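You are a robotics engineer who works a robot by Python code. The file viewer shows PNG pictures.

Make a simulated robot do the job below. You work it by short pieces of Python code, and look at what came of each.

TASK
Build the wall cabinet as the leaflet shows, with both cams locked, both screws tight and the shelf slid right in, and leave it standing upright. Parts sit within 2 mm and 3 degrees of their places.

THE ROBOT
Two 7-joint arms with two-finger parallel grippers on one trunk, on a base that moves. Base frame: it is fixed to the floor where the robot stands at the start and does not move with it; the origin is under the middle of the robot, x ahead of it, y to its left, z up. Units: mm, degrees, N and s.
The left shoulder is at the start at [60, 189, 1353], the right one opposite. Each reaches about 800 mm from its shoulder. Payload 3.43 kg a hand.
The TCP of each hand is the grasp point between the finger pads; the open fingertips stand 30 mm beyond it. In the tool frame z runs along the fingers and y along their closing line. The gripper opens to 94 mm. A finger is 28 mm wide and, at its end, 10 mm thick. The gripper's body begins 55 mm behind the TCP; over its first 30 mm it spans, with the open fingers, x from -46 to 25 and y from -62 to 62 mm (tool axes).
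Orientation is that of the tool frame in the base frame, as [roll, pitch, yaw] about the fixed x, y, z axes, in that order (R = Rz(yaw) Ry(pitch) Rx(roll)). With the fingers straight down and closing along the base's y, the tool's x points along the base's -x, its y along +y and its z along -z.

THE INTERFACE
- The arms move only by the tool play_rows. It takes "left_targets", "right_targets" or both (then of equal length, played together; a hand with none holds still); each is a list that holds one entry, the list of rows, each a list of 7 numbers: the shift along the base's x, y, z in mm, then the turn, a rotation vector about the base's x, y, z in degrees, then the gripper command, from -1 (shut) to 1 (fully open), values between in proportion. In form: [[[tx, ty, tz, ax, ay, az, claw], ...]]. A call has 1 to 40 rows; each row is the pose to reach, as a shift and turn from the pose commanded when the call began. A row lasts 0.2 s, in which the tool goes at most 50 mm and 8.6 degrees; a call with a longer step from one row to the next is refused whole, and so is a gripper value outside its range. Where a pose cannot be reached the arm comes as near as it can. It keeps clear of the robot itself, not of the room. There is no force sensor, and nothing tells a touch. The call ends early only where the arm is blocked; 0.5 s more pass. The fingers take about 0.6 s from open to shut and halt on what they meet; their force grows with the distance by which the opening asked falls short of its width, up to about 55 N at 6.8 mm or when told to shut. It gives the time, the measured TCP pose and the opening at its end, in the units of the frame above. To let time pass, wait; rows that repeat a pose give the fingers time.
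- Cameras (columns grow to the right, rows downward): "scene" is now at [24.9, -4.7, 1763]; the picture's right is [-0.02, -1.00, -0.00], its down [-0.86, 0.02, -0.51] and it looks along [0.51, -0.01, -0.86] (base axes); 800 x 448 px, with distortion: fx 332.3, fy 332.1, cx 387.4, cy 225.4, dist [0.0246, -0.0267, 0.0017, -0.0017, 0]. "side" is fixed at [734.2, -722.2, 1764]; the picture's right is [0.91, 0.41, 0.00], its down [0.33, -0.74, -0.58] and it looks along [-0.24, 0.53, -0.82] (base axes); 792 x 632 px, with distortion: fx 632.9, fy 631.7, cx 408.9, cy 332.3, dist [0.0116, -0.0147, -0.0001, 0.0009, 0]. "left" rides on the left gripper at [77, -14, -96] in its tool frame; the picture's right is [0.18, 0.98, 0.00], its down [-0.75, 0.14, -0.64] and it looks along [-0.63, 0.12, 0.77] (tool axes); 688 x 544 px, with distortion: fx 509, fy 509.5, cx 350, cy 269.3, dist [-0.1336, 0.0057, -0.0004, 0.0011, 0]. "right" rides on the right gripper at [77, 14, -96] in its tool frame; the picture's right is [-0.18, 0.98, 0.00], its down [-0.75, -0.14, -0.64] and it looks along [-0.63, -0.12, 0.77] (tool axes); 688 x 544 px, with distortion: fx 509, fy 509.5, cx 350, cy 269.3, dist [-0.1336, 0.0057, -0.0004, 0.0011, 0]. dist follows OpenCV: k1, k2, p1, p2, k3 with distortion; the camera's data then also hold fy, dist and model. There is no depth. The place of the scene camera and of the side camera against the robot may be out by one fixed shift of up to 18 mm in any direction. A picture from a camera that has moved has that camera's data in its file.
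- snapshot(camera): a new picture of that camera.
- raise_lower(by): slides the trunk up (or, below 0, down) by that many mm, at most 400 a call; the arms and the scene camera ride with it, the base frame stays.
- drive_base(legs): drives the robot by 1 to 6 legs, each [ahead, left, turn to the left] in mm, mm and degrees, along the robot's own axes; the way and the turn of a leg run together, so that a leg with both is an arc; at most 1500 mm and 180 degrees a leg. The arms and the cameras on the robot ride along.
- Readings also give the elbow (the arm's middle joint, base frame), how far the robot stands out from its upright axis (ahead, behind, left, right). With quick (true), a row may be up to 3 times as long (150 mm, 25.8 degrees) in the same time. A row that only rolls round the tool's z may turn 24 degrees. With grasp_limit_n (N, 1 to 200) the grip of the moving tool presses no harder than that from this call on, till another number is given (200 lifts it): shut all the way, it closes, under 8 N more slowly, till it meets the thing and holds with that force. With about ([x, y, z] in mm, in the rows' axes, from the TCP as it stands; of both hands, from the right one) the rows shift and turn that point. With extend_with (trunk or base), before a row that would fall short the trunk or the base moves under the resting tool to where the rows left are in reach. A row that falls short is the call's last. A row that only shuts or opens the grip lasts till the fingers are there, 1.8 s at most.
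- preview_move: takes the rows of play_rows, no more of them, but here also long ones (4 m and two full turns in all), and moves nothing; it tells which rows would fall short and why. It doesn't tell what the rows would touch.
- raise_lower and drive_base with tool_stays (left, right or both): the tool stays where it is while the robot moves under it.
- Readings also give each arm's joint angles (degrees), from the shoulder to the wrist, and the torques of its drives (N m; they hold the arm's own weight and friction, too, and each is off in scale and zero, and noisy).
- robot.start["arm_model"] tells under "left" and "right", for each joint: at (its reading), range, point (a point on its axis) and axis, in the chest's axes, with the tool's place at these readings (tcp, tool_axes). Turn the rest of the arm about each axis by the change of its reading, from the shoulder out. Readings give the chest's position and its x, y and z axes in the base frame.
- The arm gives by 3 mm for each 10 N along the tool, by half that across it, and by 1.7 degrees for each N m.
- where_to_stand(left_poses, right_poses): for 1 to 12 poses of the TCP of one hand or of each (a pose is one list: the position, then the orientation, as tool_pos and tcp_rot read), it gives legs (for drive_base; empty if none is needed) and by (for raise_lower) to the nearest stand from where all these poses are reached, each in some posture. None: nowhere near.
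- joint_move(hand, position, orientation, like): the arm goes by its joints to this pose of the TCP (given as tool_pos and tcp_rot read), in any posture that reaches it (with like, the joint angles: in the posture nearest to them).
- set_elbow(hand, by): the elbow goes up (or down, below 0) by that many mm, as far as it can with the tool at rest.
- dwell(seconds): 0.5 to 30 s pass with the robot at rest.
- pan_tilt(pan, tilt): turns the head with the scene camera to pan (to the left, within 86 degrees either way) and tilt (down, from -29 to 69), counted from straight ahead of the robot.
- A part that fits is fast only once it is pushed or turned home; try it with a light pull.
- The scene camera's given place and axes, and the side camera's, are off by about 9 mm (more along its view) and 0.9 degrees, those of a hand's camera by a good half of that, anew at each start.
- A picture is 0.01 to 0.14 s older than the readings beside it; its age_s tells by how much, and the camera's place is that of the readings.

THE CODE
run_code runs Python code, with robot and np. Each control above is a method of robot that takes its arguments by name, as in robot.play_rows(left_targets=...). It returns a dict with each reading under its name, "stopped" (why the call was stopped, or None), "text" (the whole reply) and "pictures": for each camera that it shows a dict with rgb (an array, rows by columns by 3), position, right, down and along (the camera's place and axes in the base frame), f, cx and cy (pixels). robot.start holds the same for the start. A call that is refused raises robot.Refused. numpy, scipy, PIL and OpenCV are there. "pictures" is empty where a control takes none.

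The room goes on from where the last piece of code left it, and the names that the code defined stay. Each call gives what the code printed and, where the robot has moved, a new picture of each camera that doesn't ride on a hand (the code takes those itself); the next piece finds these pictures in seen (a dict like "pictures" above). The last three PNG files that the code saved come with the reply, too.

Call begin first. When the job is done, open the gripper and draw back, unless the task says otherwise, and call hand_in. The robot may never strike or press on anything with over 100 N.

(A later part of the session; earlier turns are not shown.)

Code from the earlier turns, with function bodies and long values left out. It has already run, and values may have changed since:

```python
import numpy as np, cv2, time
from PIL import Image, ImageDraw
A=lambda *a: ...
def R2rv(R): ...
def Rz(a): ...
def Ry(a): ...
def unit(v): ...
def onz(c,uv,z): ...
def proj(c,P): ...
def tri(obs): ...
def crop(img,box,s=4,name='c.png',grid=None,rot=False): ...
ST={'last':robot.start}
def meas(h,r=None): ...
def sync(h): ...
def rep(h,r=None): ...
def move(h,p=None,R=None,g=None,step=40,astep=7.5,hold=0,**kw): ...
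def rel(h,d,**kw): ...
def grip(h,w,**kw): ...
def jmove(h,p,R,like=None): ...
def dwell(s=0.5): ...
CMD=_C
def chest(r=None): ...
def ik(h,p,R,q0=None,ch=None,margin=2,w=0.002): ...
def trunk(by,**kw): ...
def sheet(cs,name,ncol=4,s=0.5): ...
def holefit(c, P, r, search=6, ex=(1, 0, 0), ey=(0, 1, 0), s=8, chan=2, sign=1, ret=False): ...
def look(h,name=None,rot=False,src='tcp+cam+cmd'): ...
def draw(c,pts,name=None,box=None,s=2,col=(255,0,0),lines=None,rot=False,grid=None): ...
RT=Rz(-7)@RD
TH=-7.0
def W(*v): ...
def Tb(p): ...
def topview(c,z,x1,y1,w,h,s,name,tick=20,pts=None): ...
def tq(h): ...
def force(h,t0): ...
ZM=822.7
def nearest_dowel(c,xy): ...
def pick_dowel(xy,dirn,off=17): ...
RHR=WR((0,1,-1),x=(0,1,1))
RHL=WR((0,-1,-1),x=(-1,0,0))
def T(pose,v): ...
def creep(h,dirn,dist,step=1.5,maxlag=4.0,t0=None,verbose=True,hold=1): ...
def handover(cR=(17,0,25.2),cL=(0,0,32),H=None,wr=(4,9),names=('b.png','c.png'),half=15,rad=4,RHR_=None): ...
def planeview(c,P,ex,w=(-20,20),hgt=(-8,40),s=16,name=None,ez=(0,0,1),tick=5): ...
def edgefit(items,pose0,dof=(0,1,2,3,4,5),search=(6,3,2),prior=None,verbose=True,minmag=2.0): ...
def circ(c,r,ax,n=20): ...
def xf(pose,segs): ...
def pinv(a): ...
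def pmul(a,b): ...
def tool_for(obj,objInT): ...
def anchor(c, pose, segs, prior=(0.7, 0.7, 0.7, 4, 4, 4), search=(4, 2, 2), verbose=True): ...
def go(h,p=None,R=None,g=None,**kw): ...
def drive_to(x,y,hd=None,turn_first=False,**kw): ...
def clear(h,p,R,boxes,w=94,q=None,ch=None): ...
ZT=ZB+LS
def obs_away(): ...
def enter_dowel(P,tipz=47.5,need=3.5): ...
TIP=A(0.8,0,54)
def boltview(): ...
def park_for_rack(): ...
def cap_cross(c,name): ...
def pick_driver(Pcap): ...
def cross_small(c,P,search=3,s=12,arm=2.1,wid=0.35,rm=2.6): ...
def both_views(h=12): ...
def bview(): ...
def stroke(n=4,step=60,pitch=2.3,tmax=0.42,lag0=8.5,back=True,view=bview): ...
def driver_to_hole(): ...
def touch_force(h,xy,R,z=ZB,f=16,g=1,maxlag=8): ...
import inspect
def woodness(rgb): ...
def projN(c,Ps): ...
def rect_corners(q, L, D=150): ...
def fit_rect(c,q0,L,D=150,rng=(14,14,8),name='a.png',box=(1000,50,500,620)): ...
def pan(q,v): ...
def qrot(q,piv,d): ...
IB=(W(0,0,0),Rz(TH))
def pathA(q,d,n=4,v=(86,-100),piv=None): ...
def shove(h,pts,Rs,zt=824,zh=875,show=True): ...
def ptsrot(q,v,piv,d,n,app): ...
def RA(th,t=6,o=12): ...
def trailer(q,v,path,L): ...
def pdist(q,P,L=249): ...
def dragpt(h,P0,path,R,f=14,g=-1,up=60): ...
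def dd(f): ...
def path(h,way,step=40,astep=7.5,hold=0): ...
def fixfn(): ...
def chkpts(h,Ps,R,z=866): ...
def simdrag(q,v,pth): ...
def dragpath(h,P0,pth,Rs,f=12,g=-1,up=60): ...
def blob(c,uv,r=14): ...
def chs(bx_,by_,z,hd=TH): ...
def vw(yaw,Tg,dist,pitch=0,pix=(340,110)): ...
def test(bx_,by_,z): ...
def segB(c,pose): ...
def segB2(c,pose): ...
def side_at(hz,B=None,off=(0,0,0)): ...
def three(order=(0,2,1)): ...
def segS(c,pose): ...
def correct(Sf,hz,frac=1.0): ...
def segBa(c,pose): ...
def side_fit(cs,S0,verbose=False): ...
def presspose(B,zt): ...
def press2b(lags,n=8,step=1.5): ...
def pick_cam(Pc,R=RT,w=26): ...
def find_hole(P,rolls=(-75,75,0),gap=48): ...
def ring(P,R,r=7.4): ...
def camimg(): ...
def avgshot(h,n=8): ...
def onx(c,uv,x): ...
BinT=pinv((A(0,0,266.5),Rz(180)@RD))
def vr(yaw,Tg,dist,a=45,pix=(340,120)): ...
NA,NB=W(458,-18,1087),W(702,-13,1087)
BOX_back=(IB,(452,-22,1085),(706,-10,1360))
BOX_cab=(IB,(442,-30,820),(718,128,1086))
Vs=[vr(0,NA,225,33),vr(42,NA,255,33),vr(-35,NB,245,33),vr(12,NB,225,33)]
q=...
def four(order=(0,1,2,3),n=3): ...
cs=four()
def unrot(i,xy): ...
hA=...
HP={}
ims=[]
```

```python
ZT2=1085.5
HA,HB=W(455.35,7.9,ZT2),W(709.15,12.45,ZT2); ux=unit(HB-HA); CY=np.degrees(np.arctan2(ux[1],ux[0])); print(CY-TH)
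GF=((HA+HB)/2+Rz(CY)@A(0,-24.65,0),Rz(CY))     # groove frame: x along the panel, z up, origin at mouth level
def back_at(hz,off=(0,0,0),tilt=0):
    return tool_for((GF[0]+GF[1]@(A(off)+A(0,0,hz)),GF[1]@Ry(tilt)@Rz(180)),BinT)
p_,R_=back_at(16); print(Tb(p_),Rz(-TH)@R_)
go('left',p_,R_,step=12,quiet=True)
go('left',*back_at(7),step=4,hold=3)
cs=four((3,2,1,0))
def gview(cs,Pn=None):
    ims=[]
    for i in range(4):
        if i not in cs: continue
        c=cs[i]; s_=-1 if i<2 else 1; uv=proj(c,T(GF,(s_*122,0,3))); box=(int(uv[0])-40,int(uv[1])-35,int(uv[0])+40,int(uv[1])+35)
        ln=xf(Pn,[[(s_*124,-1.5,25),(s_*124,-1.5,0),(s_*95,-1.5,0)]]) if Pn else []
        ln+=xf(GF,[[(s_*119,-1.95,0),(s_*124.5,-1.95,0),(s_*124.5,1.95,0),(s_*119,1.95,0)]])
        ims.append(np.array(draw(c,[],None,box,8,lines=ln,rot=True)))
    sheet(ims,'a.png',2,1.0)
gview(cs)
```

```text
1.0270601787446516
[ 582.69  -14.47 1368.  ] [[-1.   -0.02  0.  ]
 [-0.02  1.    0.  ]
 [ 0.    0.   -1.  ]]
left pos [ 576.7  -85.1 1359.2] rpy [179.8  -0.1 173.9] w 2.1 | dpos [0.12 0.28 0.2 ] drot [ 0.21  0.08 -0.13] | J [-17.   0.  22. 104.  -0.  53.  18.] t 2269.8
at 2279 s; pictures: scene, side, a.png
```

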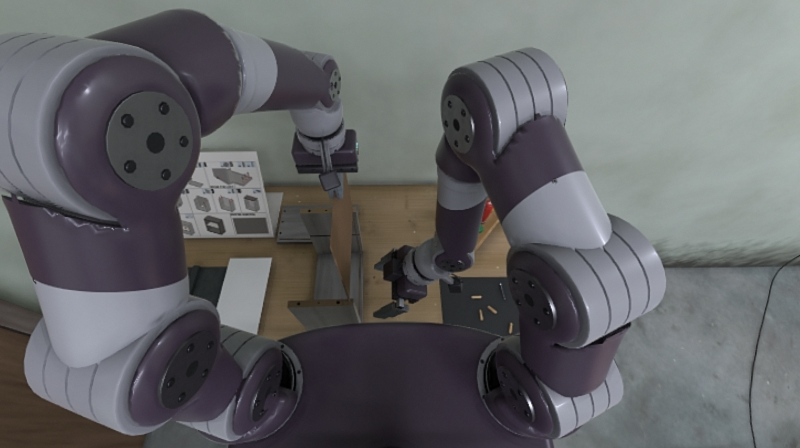

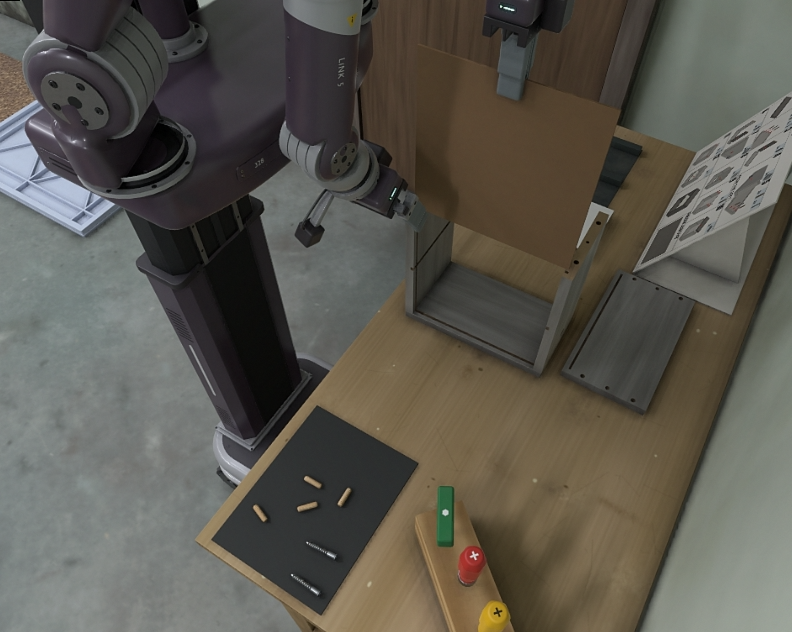

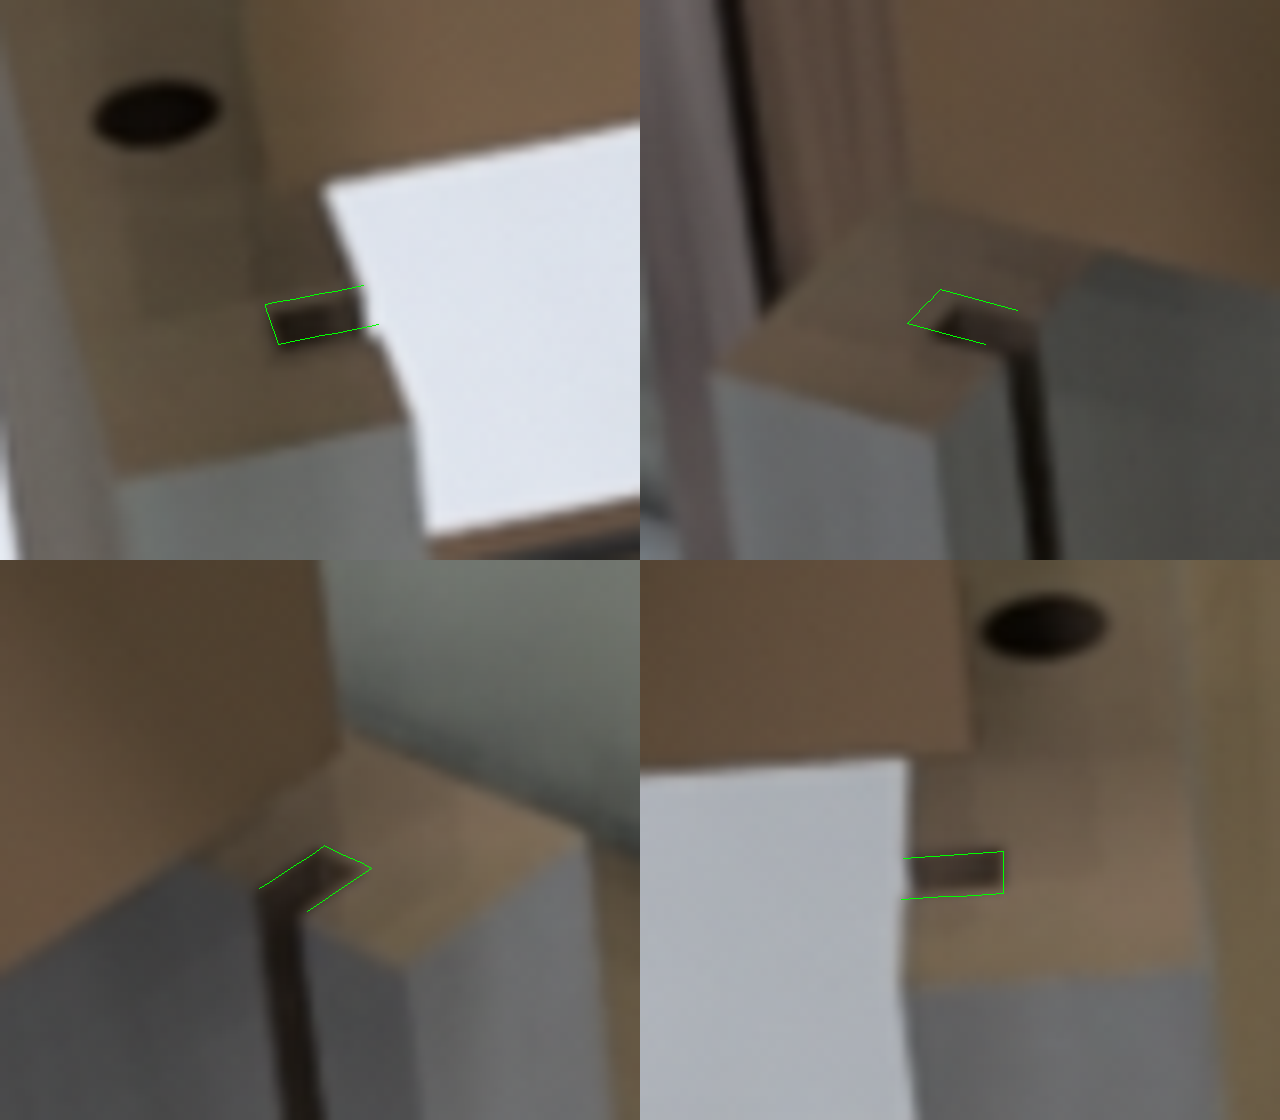

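```python
def segG(i):
    s=-1 if i<2 else 1; yb=-10.4
    sg=[[(s*120,yb,0),(s*134,yb,0)],[(s*119,yb,-2),(s*119,yb,-30)],[(s*135,yb,-2),(s*135,yb,-30)]]
    if i in(0,3): sg+=[circ((s*127,24.65,0),3.85,2)]
    else: sg+=[[(s*135,-9,0),(s*135,4,0)],[(s*119,-9,0),(s*119,-3,0)]]
    return sg
def segP(i,zmin=0):
    s=-1 if i<2 else 1
    return [[(s*114,-1.5,0),(s*70,-1.5,0)],[(s*124,-1.5 if i in(1,2) else -1.5,8),(s*124,-1.5,50)]]
def back_fit(cs,P0,verbose=False):
    ca={i:anchor(c,GF,segG(i),prior=(0.5,0.5,0.5,30,30,30),search=(4,2,2),verbose=False) for i,c in cs.items()}
    print('anchor',[(ca[i]['position']-cs[i]['position']).round(1) for i in ca])
    P=edgefit([(ca[i],segP(i)) for i in ca],P0,dof=(0,1,2,4,5),search=(6,3,2),verbose=verbose,minmag=1.2)
    D=pmul(pinv(GF),P); print('near corner',T(D,(-124,0,0)).round(2),'far corner',T(D,(124,0,0)).round(2),'rot',R2rv(D[1]).round(2)); return P,ca
P0=(GF[0]+A(0,0,7),GF[1])
Pf,ca=back_fit(cs,P0,True); gview(ca,Pf)
```

```text
anchor [array([-0.2, -0.2, -0.1]), array([ 0.3, -0.3,  0.2]), array([-1.3, -0.1,  0.7]), array([-0.3, -0.2,  0.8])]
fit dx [-0.81 -0.5   2.2   0.    0.42  0.02]
   [(0, 17, -0.0, 0.2), (1, 15, -0.2, 0.3)]
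   [(0, 17, -0.0, 0.2), (1, 16, -0.1, 0.2)]
   [(0, 17, -0.3, 0.3), (1, 16, -0.0, 0.5)]
   [(0, 17, 0.5, 0.5), (1, 16, 0.1, 0.4)]
near corner [-124.81   -0.55   10.11] far corner [123.19  -0.44   8.3 ] rot [0.   0.42 0.02]
at 2279 s; pictures: a.png
```

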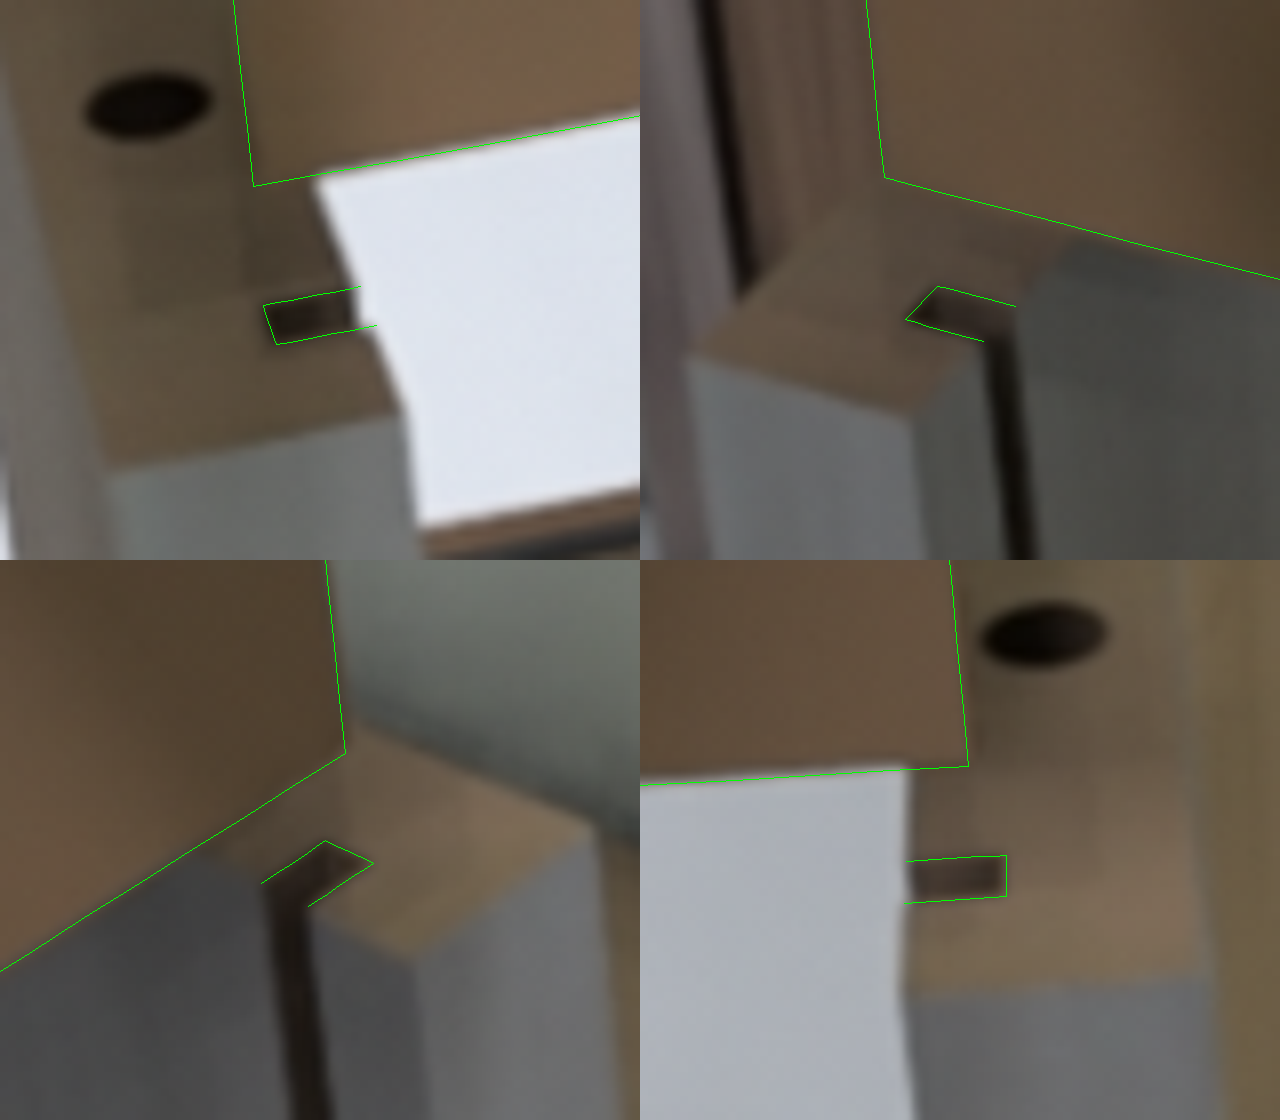

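```python
def back_corr(Pf,hz,tilt=0.0):
    goal=(GF[0]+A(0,0,hz),GF[1]@Ry(tilt)); D=pmul(goal,pinv(Pf)); p,R=pmul(D,(CMD['left'][0],CMD['left'][1]))
    go('left',p,R,step=3,astep=1,hold=3); return goal
P0=back_corr(Pf,2.8,0.42)
cs=four((0,1,2,3)); Pf,ca=back_fit(cs,P0,True); gview(ca,Pf)
```

```text
left pos [ 577.   -85.3 1353.3] rpy [179.9  -0.1 173.9] w 2.1 | dpos [-0.45 -0.33  0.7 ] drot [ 0.11  0.09 -0.1 ] | J [-17.   1.  23. 104.  -0.  52.  17.] t 2280.4 
anchor [array([-0.4, -0.1,  0.7]), array([-0.7, -0. ,  1.2]), array([-0. , -0.6, -0. ]), array([-1.4, -0.5,  0.4])]
fit dx [-0.31 -0.19  0.79  0.    0.08 -0.03]
   [(0, 17, 0.5, 0.5), (1, 15, 0.8, 0.8)]
   [(0, 17, -0.0, 0.2), (1, 16, -0.0, 0.2)]
   [(0, 17, 0.0, 0.2), (1, 16, 0.0, 0.2)]
   [(0, 17, -0.0, 0.2), (1, 14, -1.0, 1.0)]
near corner [-124.3    -0.12    4.67] far corner [123.69  -0.27   2.51] rot [-0.    0.5  -0.03]
at 2289 s; pictures: scene, side, a.png
```

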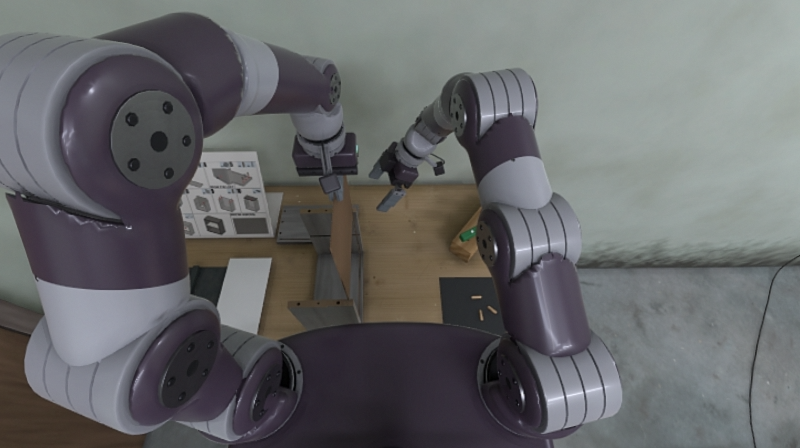

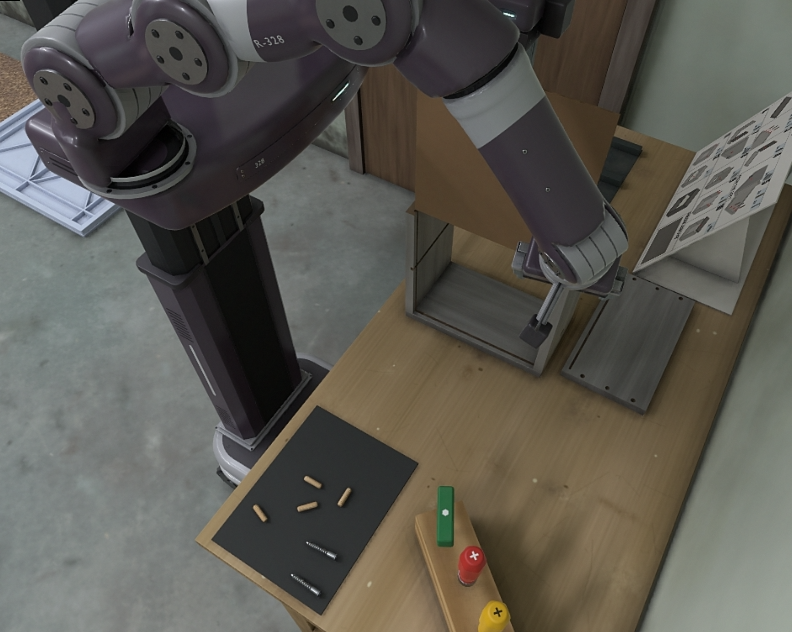

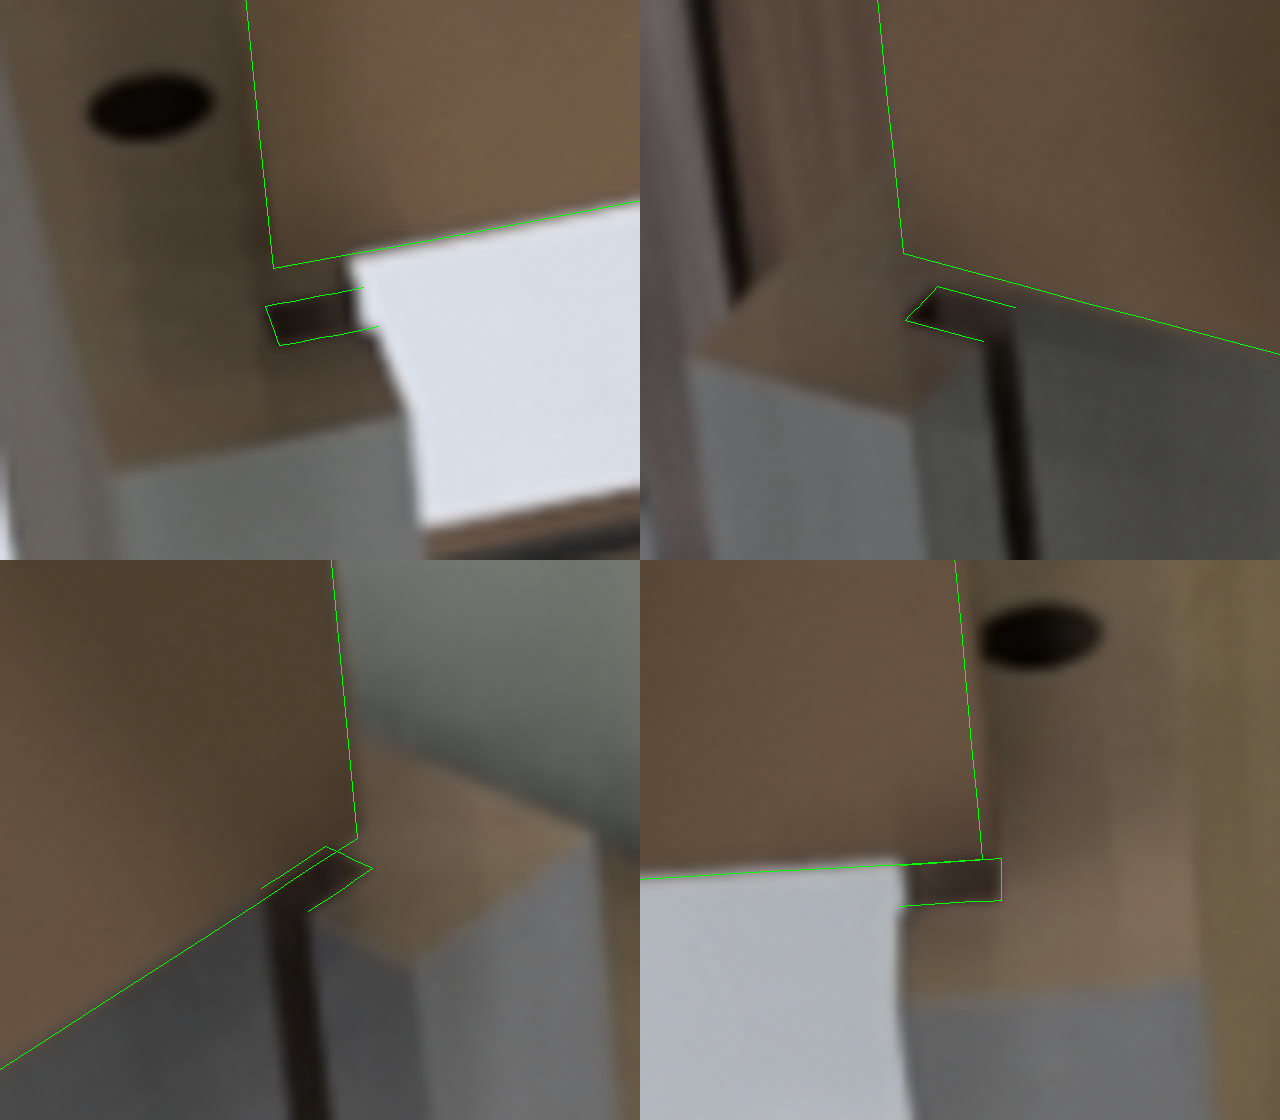

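```python
def gshot(i):
    c=look('right'); s_=-1 if i<2 else 1; uv=proj(c,T(GF,(s_*122,0,0))); box=(int(uv[0])-25,int(uv[1])-22,int(uv[0])+25,int(uv[1])+22)
    im=np.array(crop(c,box,6,None,rot=True)).astype(float); return (np.clip(im/160,0,1)**0.8*255).astype(np.uint8)
rel('left',GF[1]@A(0.2,0.2,0),hold=2,quiet=True); tL=tq('left'); vs=[]
for i in range(8):
    rel('left',(0,0,-1.3),hold=2,quiet=True); F=force('left',tL); e=meas('left')[0]-CMD['left'][0]; print(i,F.round(1),e.round(1),R2rv(meas('left')[1]@CMD['left'][1].T).round(2)); vs.append(gshot(3))
    if F[2]>5: break
sheet(vs,'a.png',4,1.0)
```

```text
0 [ 1.3 -0.4 -1.5] [0.1 0.1 0.6] [ 0.21  0.08 -0.1 ]
1 [ 0.9  0.3 -0.7] [ 0.3 -0.2  1.1] [ 0.11  0.09 -0.1 ]
2 [ 0.8 -0.4 -1. ] [ 0.5 -0.7  0.6] [ 0.21  0.08 -0.1 ]
3 [ 0.   0.2 -0.4] [0.2 0.7 0.5] [ 0.12  0.19 -0.1 ]
4 [ 1.3 -0.4 -1.7] [0.6 0.9 0.8] [ 0.11  0.09 -0.1 ]
5 [ 0.2  0.2 -0.6] [1.  1.1 1.7] [ 0.12  0.19 -0.1 ]
6 [ 2.1 -0.3 -2.5] [-1.1  1.6  0.9] [ 0.11  0.09 -0.1 ]
7 [ 0.6 -0.7 -1.5] [-0.2 -0.9  1.1] [ 0.21  0.08 -0.1 ]
at 2295 s; pictures: scene, side, a.png
```

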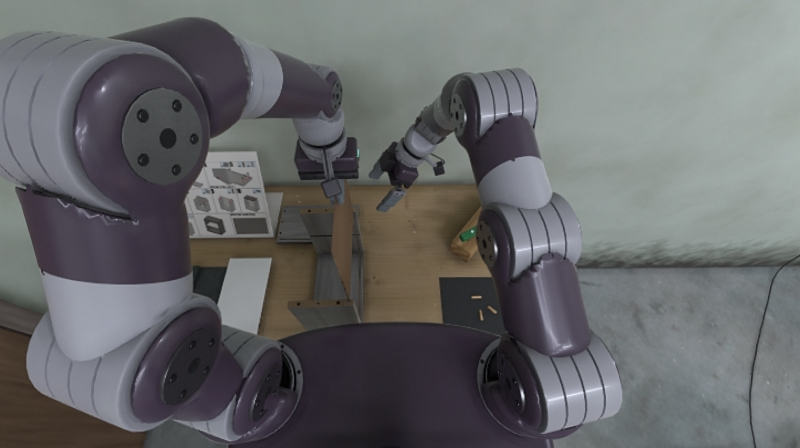

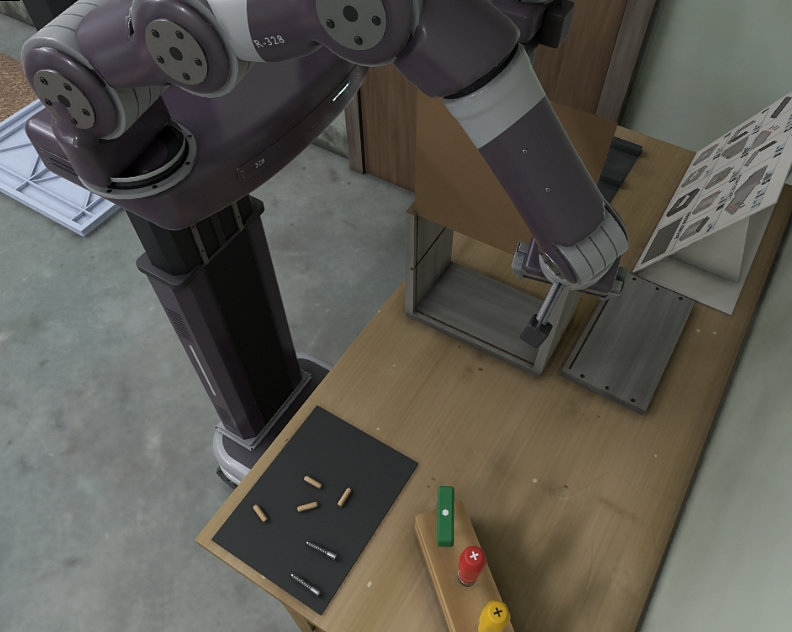

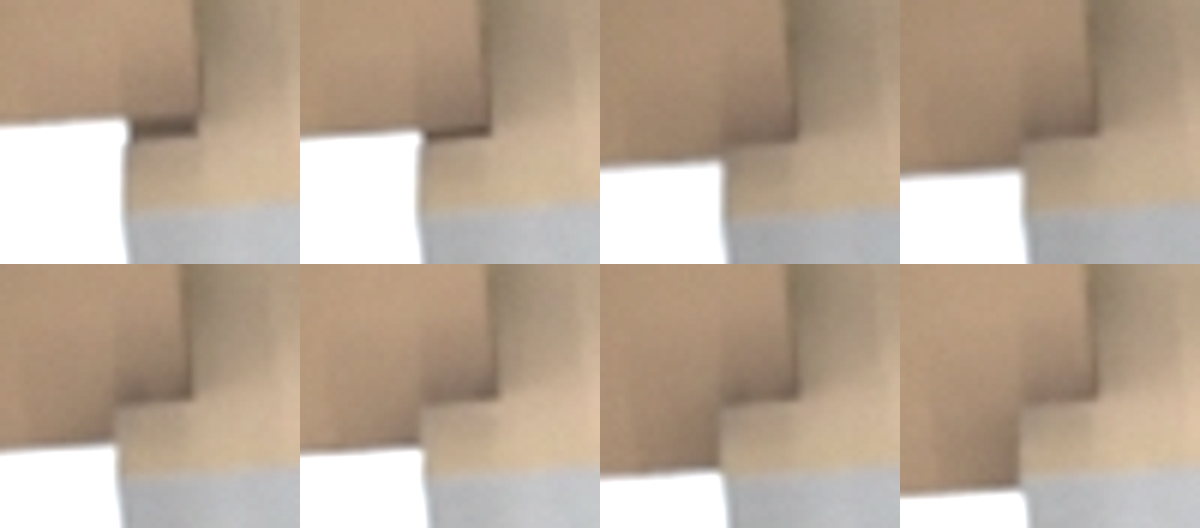

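```python
go('right',Vs[2][0]+W(0,-30,0),Vs[2][1],quiet=True); go('right',Vs[0][0],Vs[0][1],hold=3,quiet=True); Image.fromarray(gshot(0)).save('a.png')
go('right',Vs[0][0]+W(20,-90,-30),Vs[0][1],quiet=True)
# square the panel about its lower edge
Pb=T(CMD['left'][:2],A(0,0,264.5)); Rq=GF[1]@Ry(-0.45)@GF[1].T
move('left',Pb+Rq@(CMD['left'][0]-Pb)+A(0,0,-4),Rq@CMD['left'][1],step=2,hold=2,quiet=True); print(force('left',tL).round(1))
for i in range(10):
    rel('left',(0,0,-6),step=3,hold=1,quiet=True); e=meas('left')[0]-CMD['left'][0]; print(round(meas('left')[0][2],1),force('left',tL).round(1),e.round(1),R2rv(meas('left')[1]@CMD['left'][1].T).round(2))
    if e[2]>3.5: break
```

```text
[ 2.9  0.9 -2.9]
1331.7 [ 2.   0.6 -1.5] [ 0.1 -1.7 -0.5] [ 0.13  0.24 -0.1 ]
1326.5 [ 2.7  0.1 -2.6] [0.7 0.3 0.3] [ 0.14  0.34 -0.1 ]
1321.0 [ 3.   0.6 -2.5] [-0.3 -0.7  0.8] [ 0.13  0.24 -0.1 ]
1314.8 [ 3.3  0.1 -3.8] [ 0.5 -1.5  0.6] [ 0.13  0.24 -0.1 ]
1307.3 [ 2.9  0.7 -3.3] [-1.  -0.9 -0.9] [ 0.    0.05 -0.  ]
1303.1 [ 1.4 -0.3 -2.4] [-0.5  0.2  0.9] [0.21 0.13 0.1 ]
1296.6 [ 3.4 -0.2 -4.6] [-0.1 -0.3  0.4] [0.21 0.13 0.1 ]
1290.9 [ 2.6 -1.4 -3.9] [-0.6  0.3  0.7] [ 0.02  0.15 -0.1 ]
1285.4 [ 3.9 -1.1 -5.2] [-0.3 -1.5  1.2] [ 0.11  0.14 -0.  ]
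1278.7 [ 3.1 -0.6 -4.2] [-0.2 -1.6  0.5] [ 0.11  0.14 -0.  ]
at 2309 s; pictures: scene, side, a.png
```

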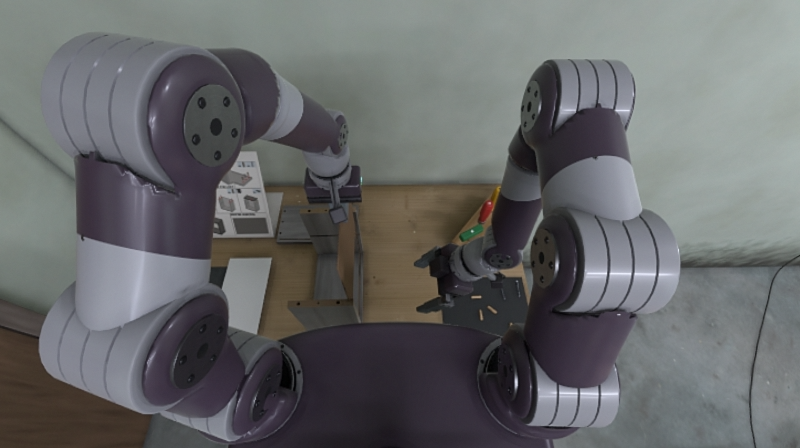

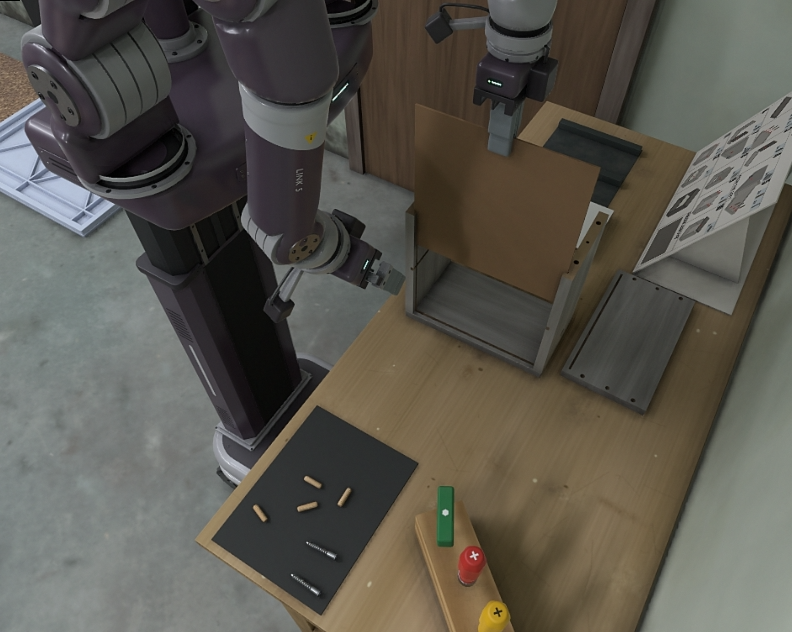

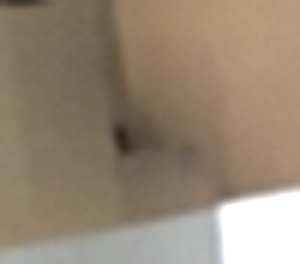

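```python
while CMD['left'][0][2]>1112:
    rel('left',(0,0,-min(10,CMD['left'][0][2]-1111)),step=5,hold=1,quiet=True); e=meas('left')[0]-CMD['left'][0]
    if e[2]>3.5 or abs(e[0])>3 or abs(e[1])>3.5: print('resist',e); break
rep('left'); tL=tq('left')
if CMD['left'][0][2]<1113: log=creep('left',(0,0,-1),26,step=2,maxlag=4,t0=tL)
```

```text
left pos [ 576.1  -85.7 1110.2] rpy [179.9   0.2 174. ] w 2.1 | dpos [ 0.49 -1.13 -0.8 ] drot [ 0.13  0.24 -0.  ] | J [-17.  27.  42.  97.  -1.  13.  18.] t 2321.7 
2.0 lag 0.4 e [ 0.53 -0.    0.41] F [-1.  1.  3.] p [ 576.4  -84.3 1109.8] w 2.1
4.0 lag 1.2 e [-0.7 -0.5  1.2] F [-1.  1.  3.] p [ 574.6  -85.1 1108.6] w 2.1
6.0 lag 1.5 e [-0.14 -0.19  1.5 ] F [0. 1. 3.] p [ 575.5  -84.5 1106.8] w 2.1
8.0 lag 1.2 e [ 0.41 -0.41  1.17] F [-1.  0.  3.] p [ 575.5  -84.8 1103.9] w 2.1
10.0 lag 1.0 e [-0.99 -0.71  1.02] F [0. 1. 1.] p [ 575.2  -86.  1103.2] w 2.1
12.0 lag 1.6 e [-1.06  0.27  1.6 ] F [-1.  1.  5.] p [ 574.4  -84.6 1100.2] w 2.1
14.0 lag 0.4 e [-0.93 -0.37  0.43] F [-0.  0.  2.] p [ 575.4  -85.3 1097.2] w 2.1
16.0 lag 1.7 e [ 0.45 -0.37  1.74] F [-1. -0.  4.] p [ 576.3  -85.4 1097.1] w 2.1
18.0 lag 3.7 e [ 0.49 -0.42  3.67] F [-0.  1. 12.] p [ 576.3  -85.4 1097. ] w 2.1
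20.0 lag 5.7 e [ 0.5  -0.46  5.68] F [-3.  2. 21.] p [ 576.3  -85.5 1097. ] w 2.1
at 2327 s; pictures: scene, side
```

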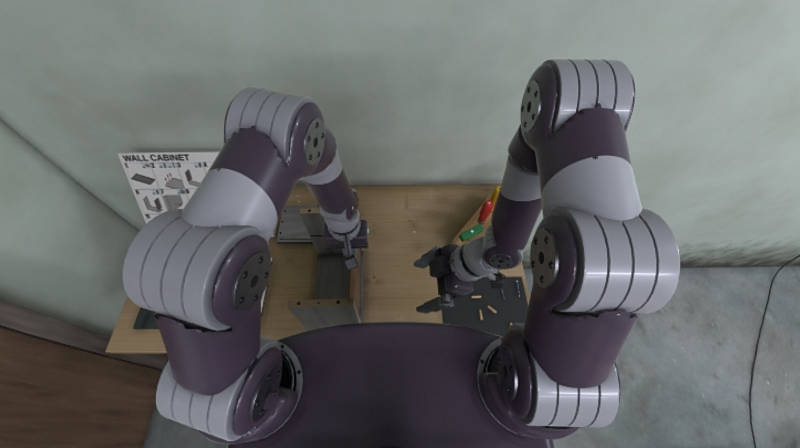

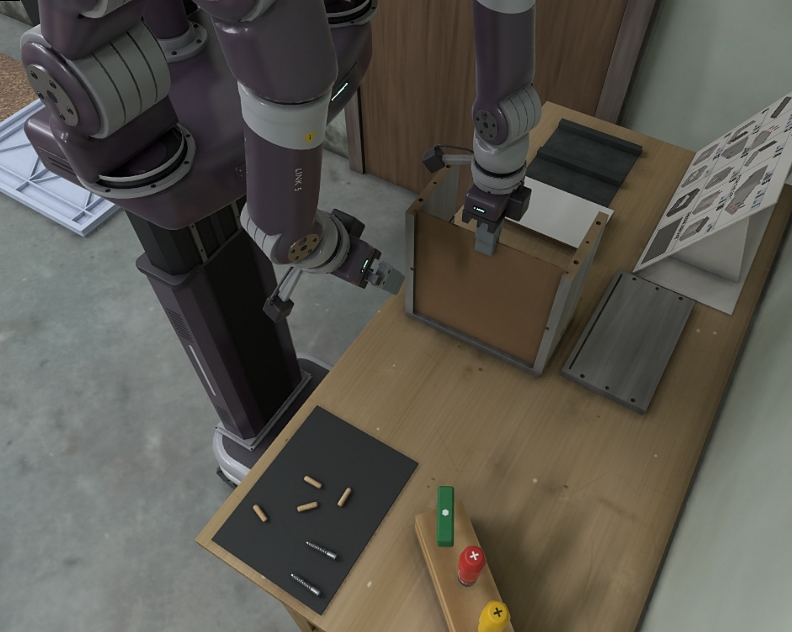

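```python
rel('left',(0,0,4.5),step=3,hold=1,quiet=True); grip('left',40); go('left',W(560,60,1230),RT,step=15,quiet=True) if False else None
rel('left',(0,0,50),step=15,quiet=True); go('left',W(580,150,1230),RT,g=1,quiet=True)
cs=four((0,3))
ims=[]
for i in(0,3):
    c=anchor(cs[i],GF,segG(i)[:3],prior=(0.5,0.5,0.5,30,30,30),search=(4,2,2),verbose=False); s_=-1 if i==0 else 1
    planeview(c,T(GF,(s_*119,-1.5,0)),GF[1][:,0],(-25,25),(-8,14),16,'a.png' if i==0 else 'b.png')
```

```text
left pos [ 576.2  -85.3 1096.7] rpy [179.9   0.4 174. ] w 40.4 | dpos [ 0.59 -0.73  1.2 ] drot [ 0.1   0.04 -0.  ] | J [-17.  30.  43.  96.  -1.  11.  18.] t 2328.6
at 2337 s; pictures: scene, side, a.png, b.png
```

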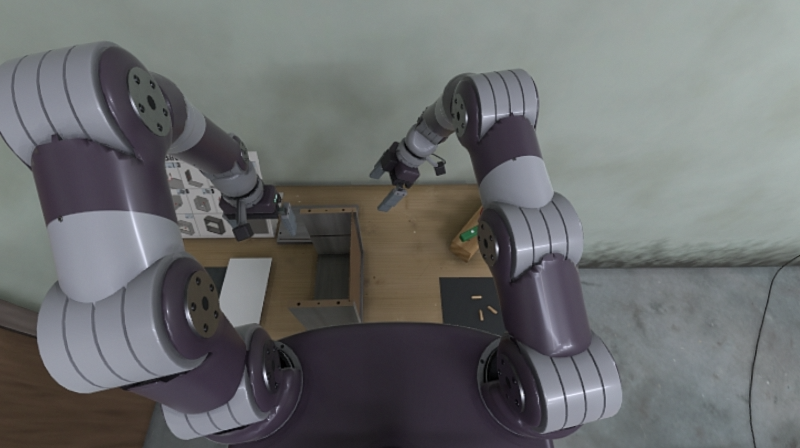

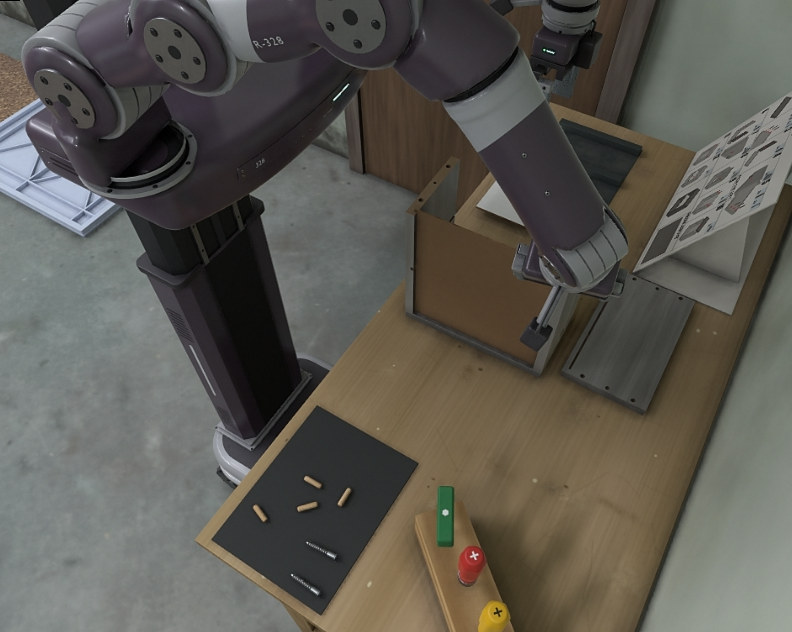

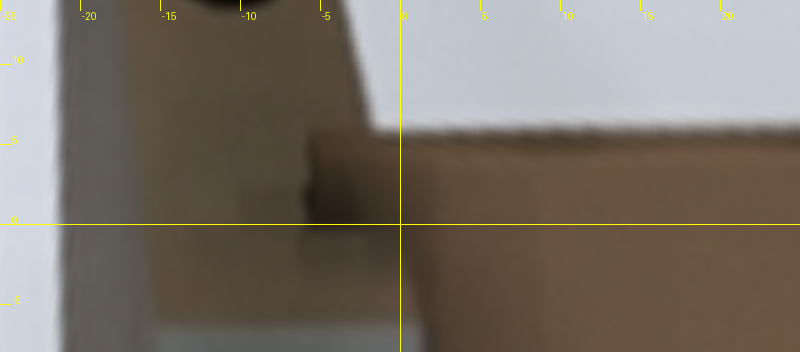

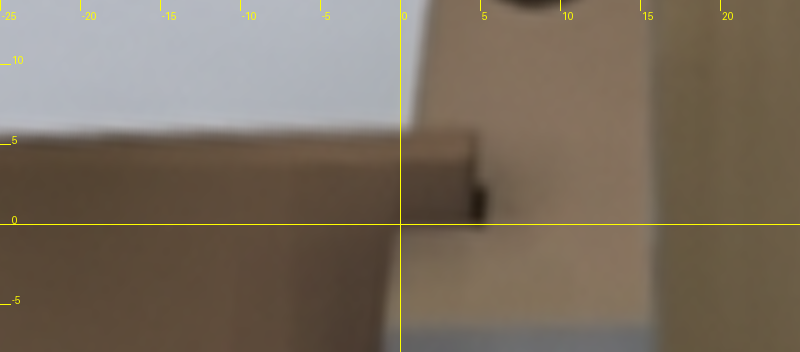

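```python
fixfn()
```

```text
at 2337 s; pictures: none, as the robot has not moved
```

```python
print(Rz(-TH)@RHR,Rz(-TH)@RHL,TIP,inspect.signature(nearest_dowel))
go('right',W(640,-200,1200),Vs[3][1],quiet=True)
jmove('right',W(640,-330,1180),RT,like=(5,35,20,95,0,30,-5))
go('left',W(620,120,1230),RT,g=1,quiet=True)
drive_to(-40,-300,TH)
go('left',W(430,-130,1180),RT,quiet=True)
trunk(1345-chest()[0][2]); dwell(0.8); sync('left'); sync('right')
go('right',W(470,-410,960),RT,hold=3); c=look('right'); topview(c,ZM+4,620,-330,200,200,4,'a.png');
```

```text
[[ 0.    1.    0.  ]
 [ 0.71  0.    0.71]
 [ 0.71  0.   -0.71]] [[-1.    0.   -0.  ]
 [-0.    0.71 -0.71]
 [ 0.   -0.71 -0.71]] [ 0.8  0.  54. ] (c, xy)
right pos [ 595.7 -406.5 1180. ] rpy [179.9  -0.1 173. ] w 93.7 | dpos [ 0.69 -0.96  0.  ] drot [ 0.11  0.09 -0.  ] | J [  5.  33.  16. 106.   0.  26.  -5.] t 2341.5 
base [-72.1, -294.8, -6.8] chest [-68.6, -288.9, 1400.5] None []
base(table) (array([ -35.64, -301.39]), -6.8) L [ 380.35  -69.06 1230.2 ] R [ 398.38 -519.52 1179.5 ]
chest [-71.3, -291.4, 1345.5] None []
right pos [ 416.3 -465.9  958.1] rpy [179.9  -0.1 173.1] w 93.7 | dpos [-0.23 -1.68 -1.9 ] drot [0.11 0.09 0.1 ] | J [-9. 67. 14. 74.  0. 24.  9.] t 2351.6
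at 2352 s; pictures: scene, side, a.png
```

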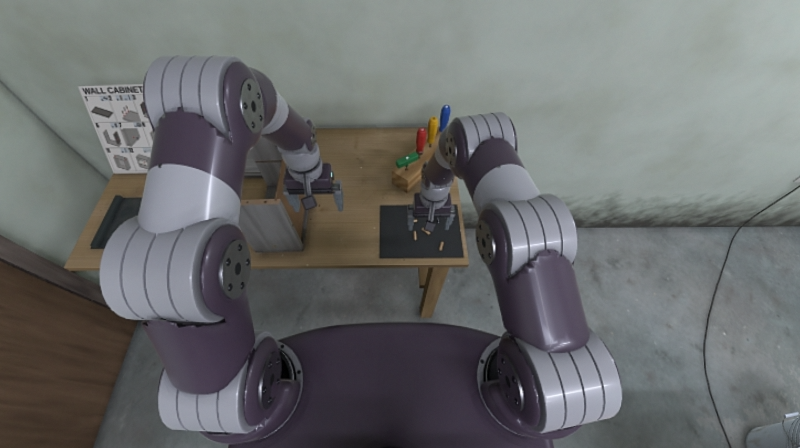

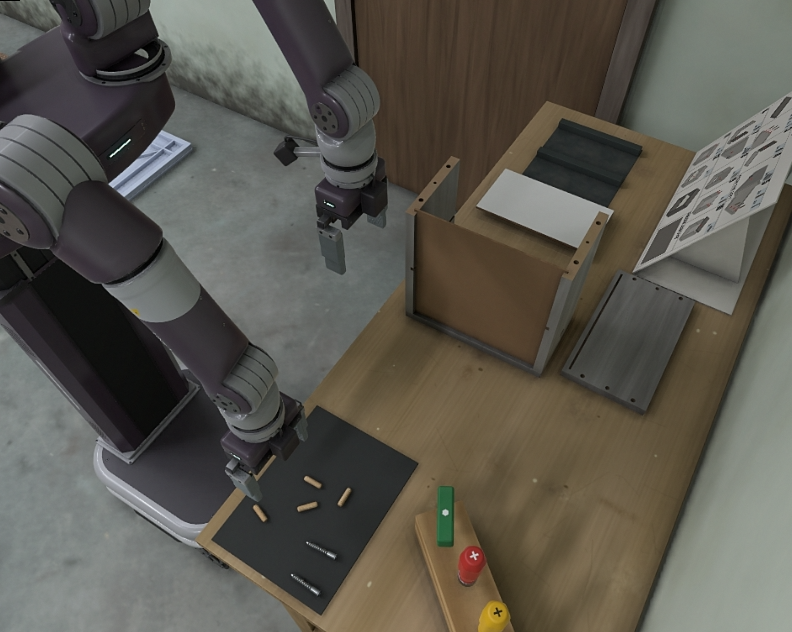

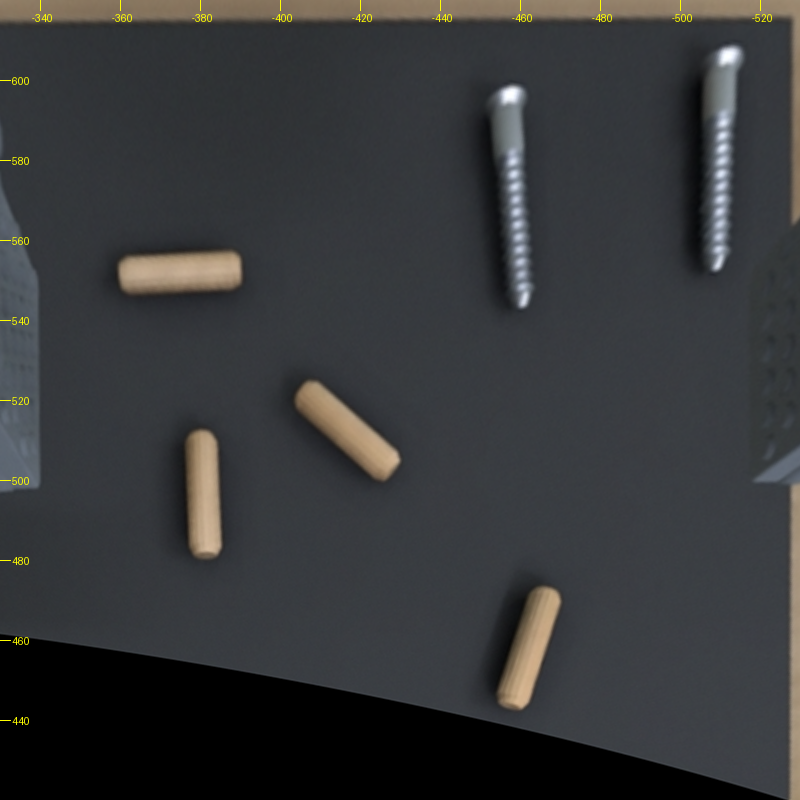

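```python
HO=W(480,-317,925); TIP=A(1,0,47.3)
c=pick_dowel((458,-462),(-.95,.32))
cl,cr=handover()
```

```text
[ 456.52 -461.72] [-0.95  0.33] 31.6
[ 455.31 -462.34] [-0.94  0.34] 31.6
right pos [ 411.8 -522.2  852.3] rpy [-179.8   -0.1  153.8] w 20.2 | dpos [ 0.37 -0.48 -1.2 ] drot [-0.13  0.18  0.25] | J [-2. 87. 12. 58. -0. 23. 22.] t 2355.3 
right pos [ 411.6 -522.1  852.2] rpy [-179.8   -0.2  153.8] w 6.0 | dpos [ 0.17 -0.38 -1.3 ] drot [-0.09  0.27  0.25] | J [-2. 87. 12. 58. -0. 23. 22.] t 2356.1 
right pos [ 411.9 -521.2  900.2] rpy [-179.8   -0.1  153.8] w 6.0 | dpos [0.47 0.52 0.2 ] drot [-0.13  0.18  0.25] | J [-2. 77. 15. 66. -0. 22. 22.] t 2357.3 
left pos [ 439.9 -349.   945.6] rpy [-135.2   -0.3  172.7] w 24.2 | dpos [-0.65  1.68 -2.03] drot [ 0.24  0.27 -0.3 ] | J [ -5.  74.  32.  45.  67.  50. -50.] t 2366.6 
right pos [ 434.4 -403.3  931. ] rpy [180.  -45.   82.9] w 6.0 | dpos [ 0.25 -0.55  0.2 ] drot [-0.  -0.  -0.1] | J [ 1. 81. 21. 53. 66. 50. 34.] t 2366.6 
left pos [ 439.2 -349.   946.6] rpy [-134.8    0.1  172.7] w 5.8 | dpos [-1.35  1.68 -1.03] drot [-0.21 -0.07 -0.3 ] | J [ -5.  74.  32.  45.  68.  50. -51.] t 2367.4 
left pos [ 440.  -342.4  955.5] rpy [-135.2    0.1  172.7] w 5.9 | dpos [-1.58 -0.15 -0.61] drot [ 0.19 -0.12 -0.3 ] | J [ -4.  72.  33.  47.  67.  50. -52.] t 2369.0
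at 2369 s; pictures: scene, side, b.png, c.png
```

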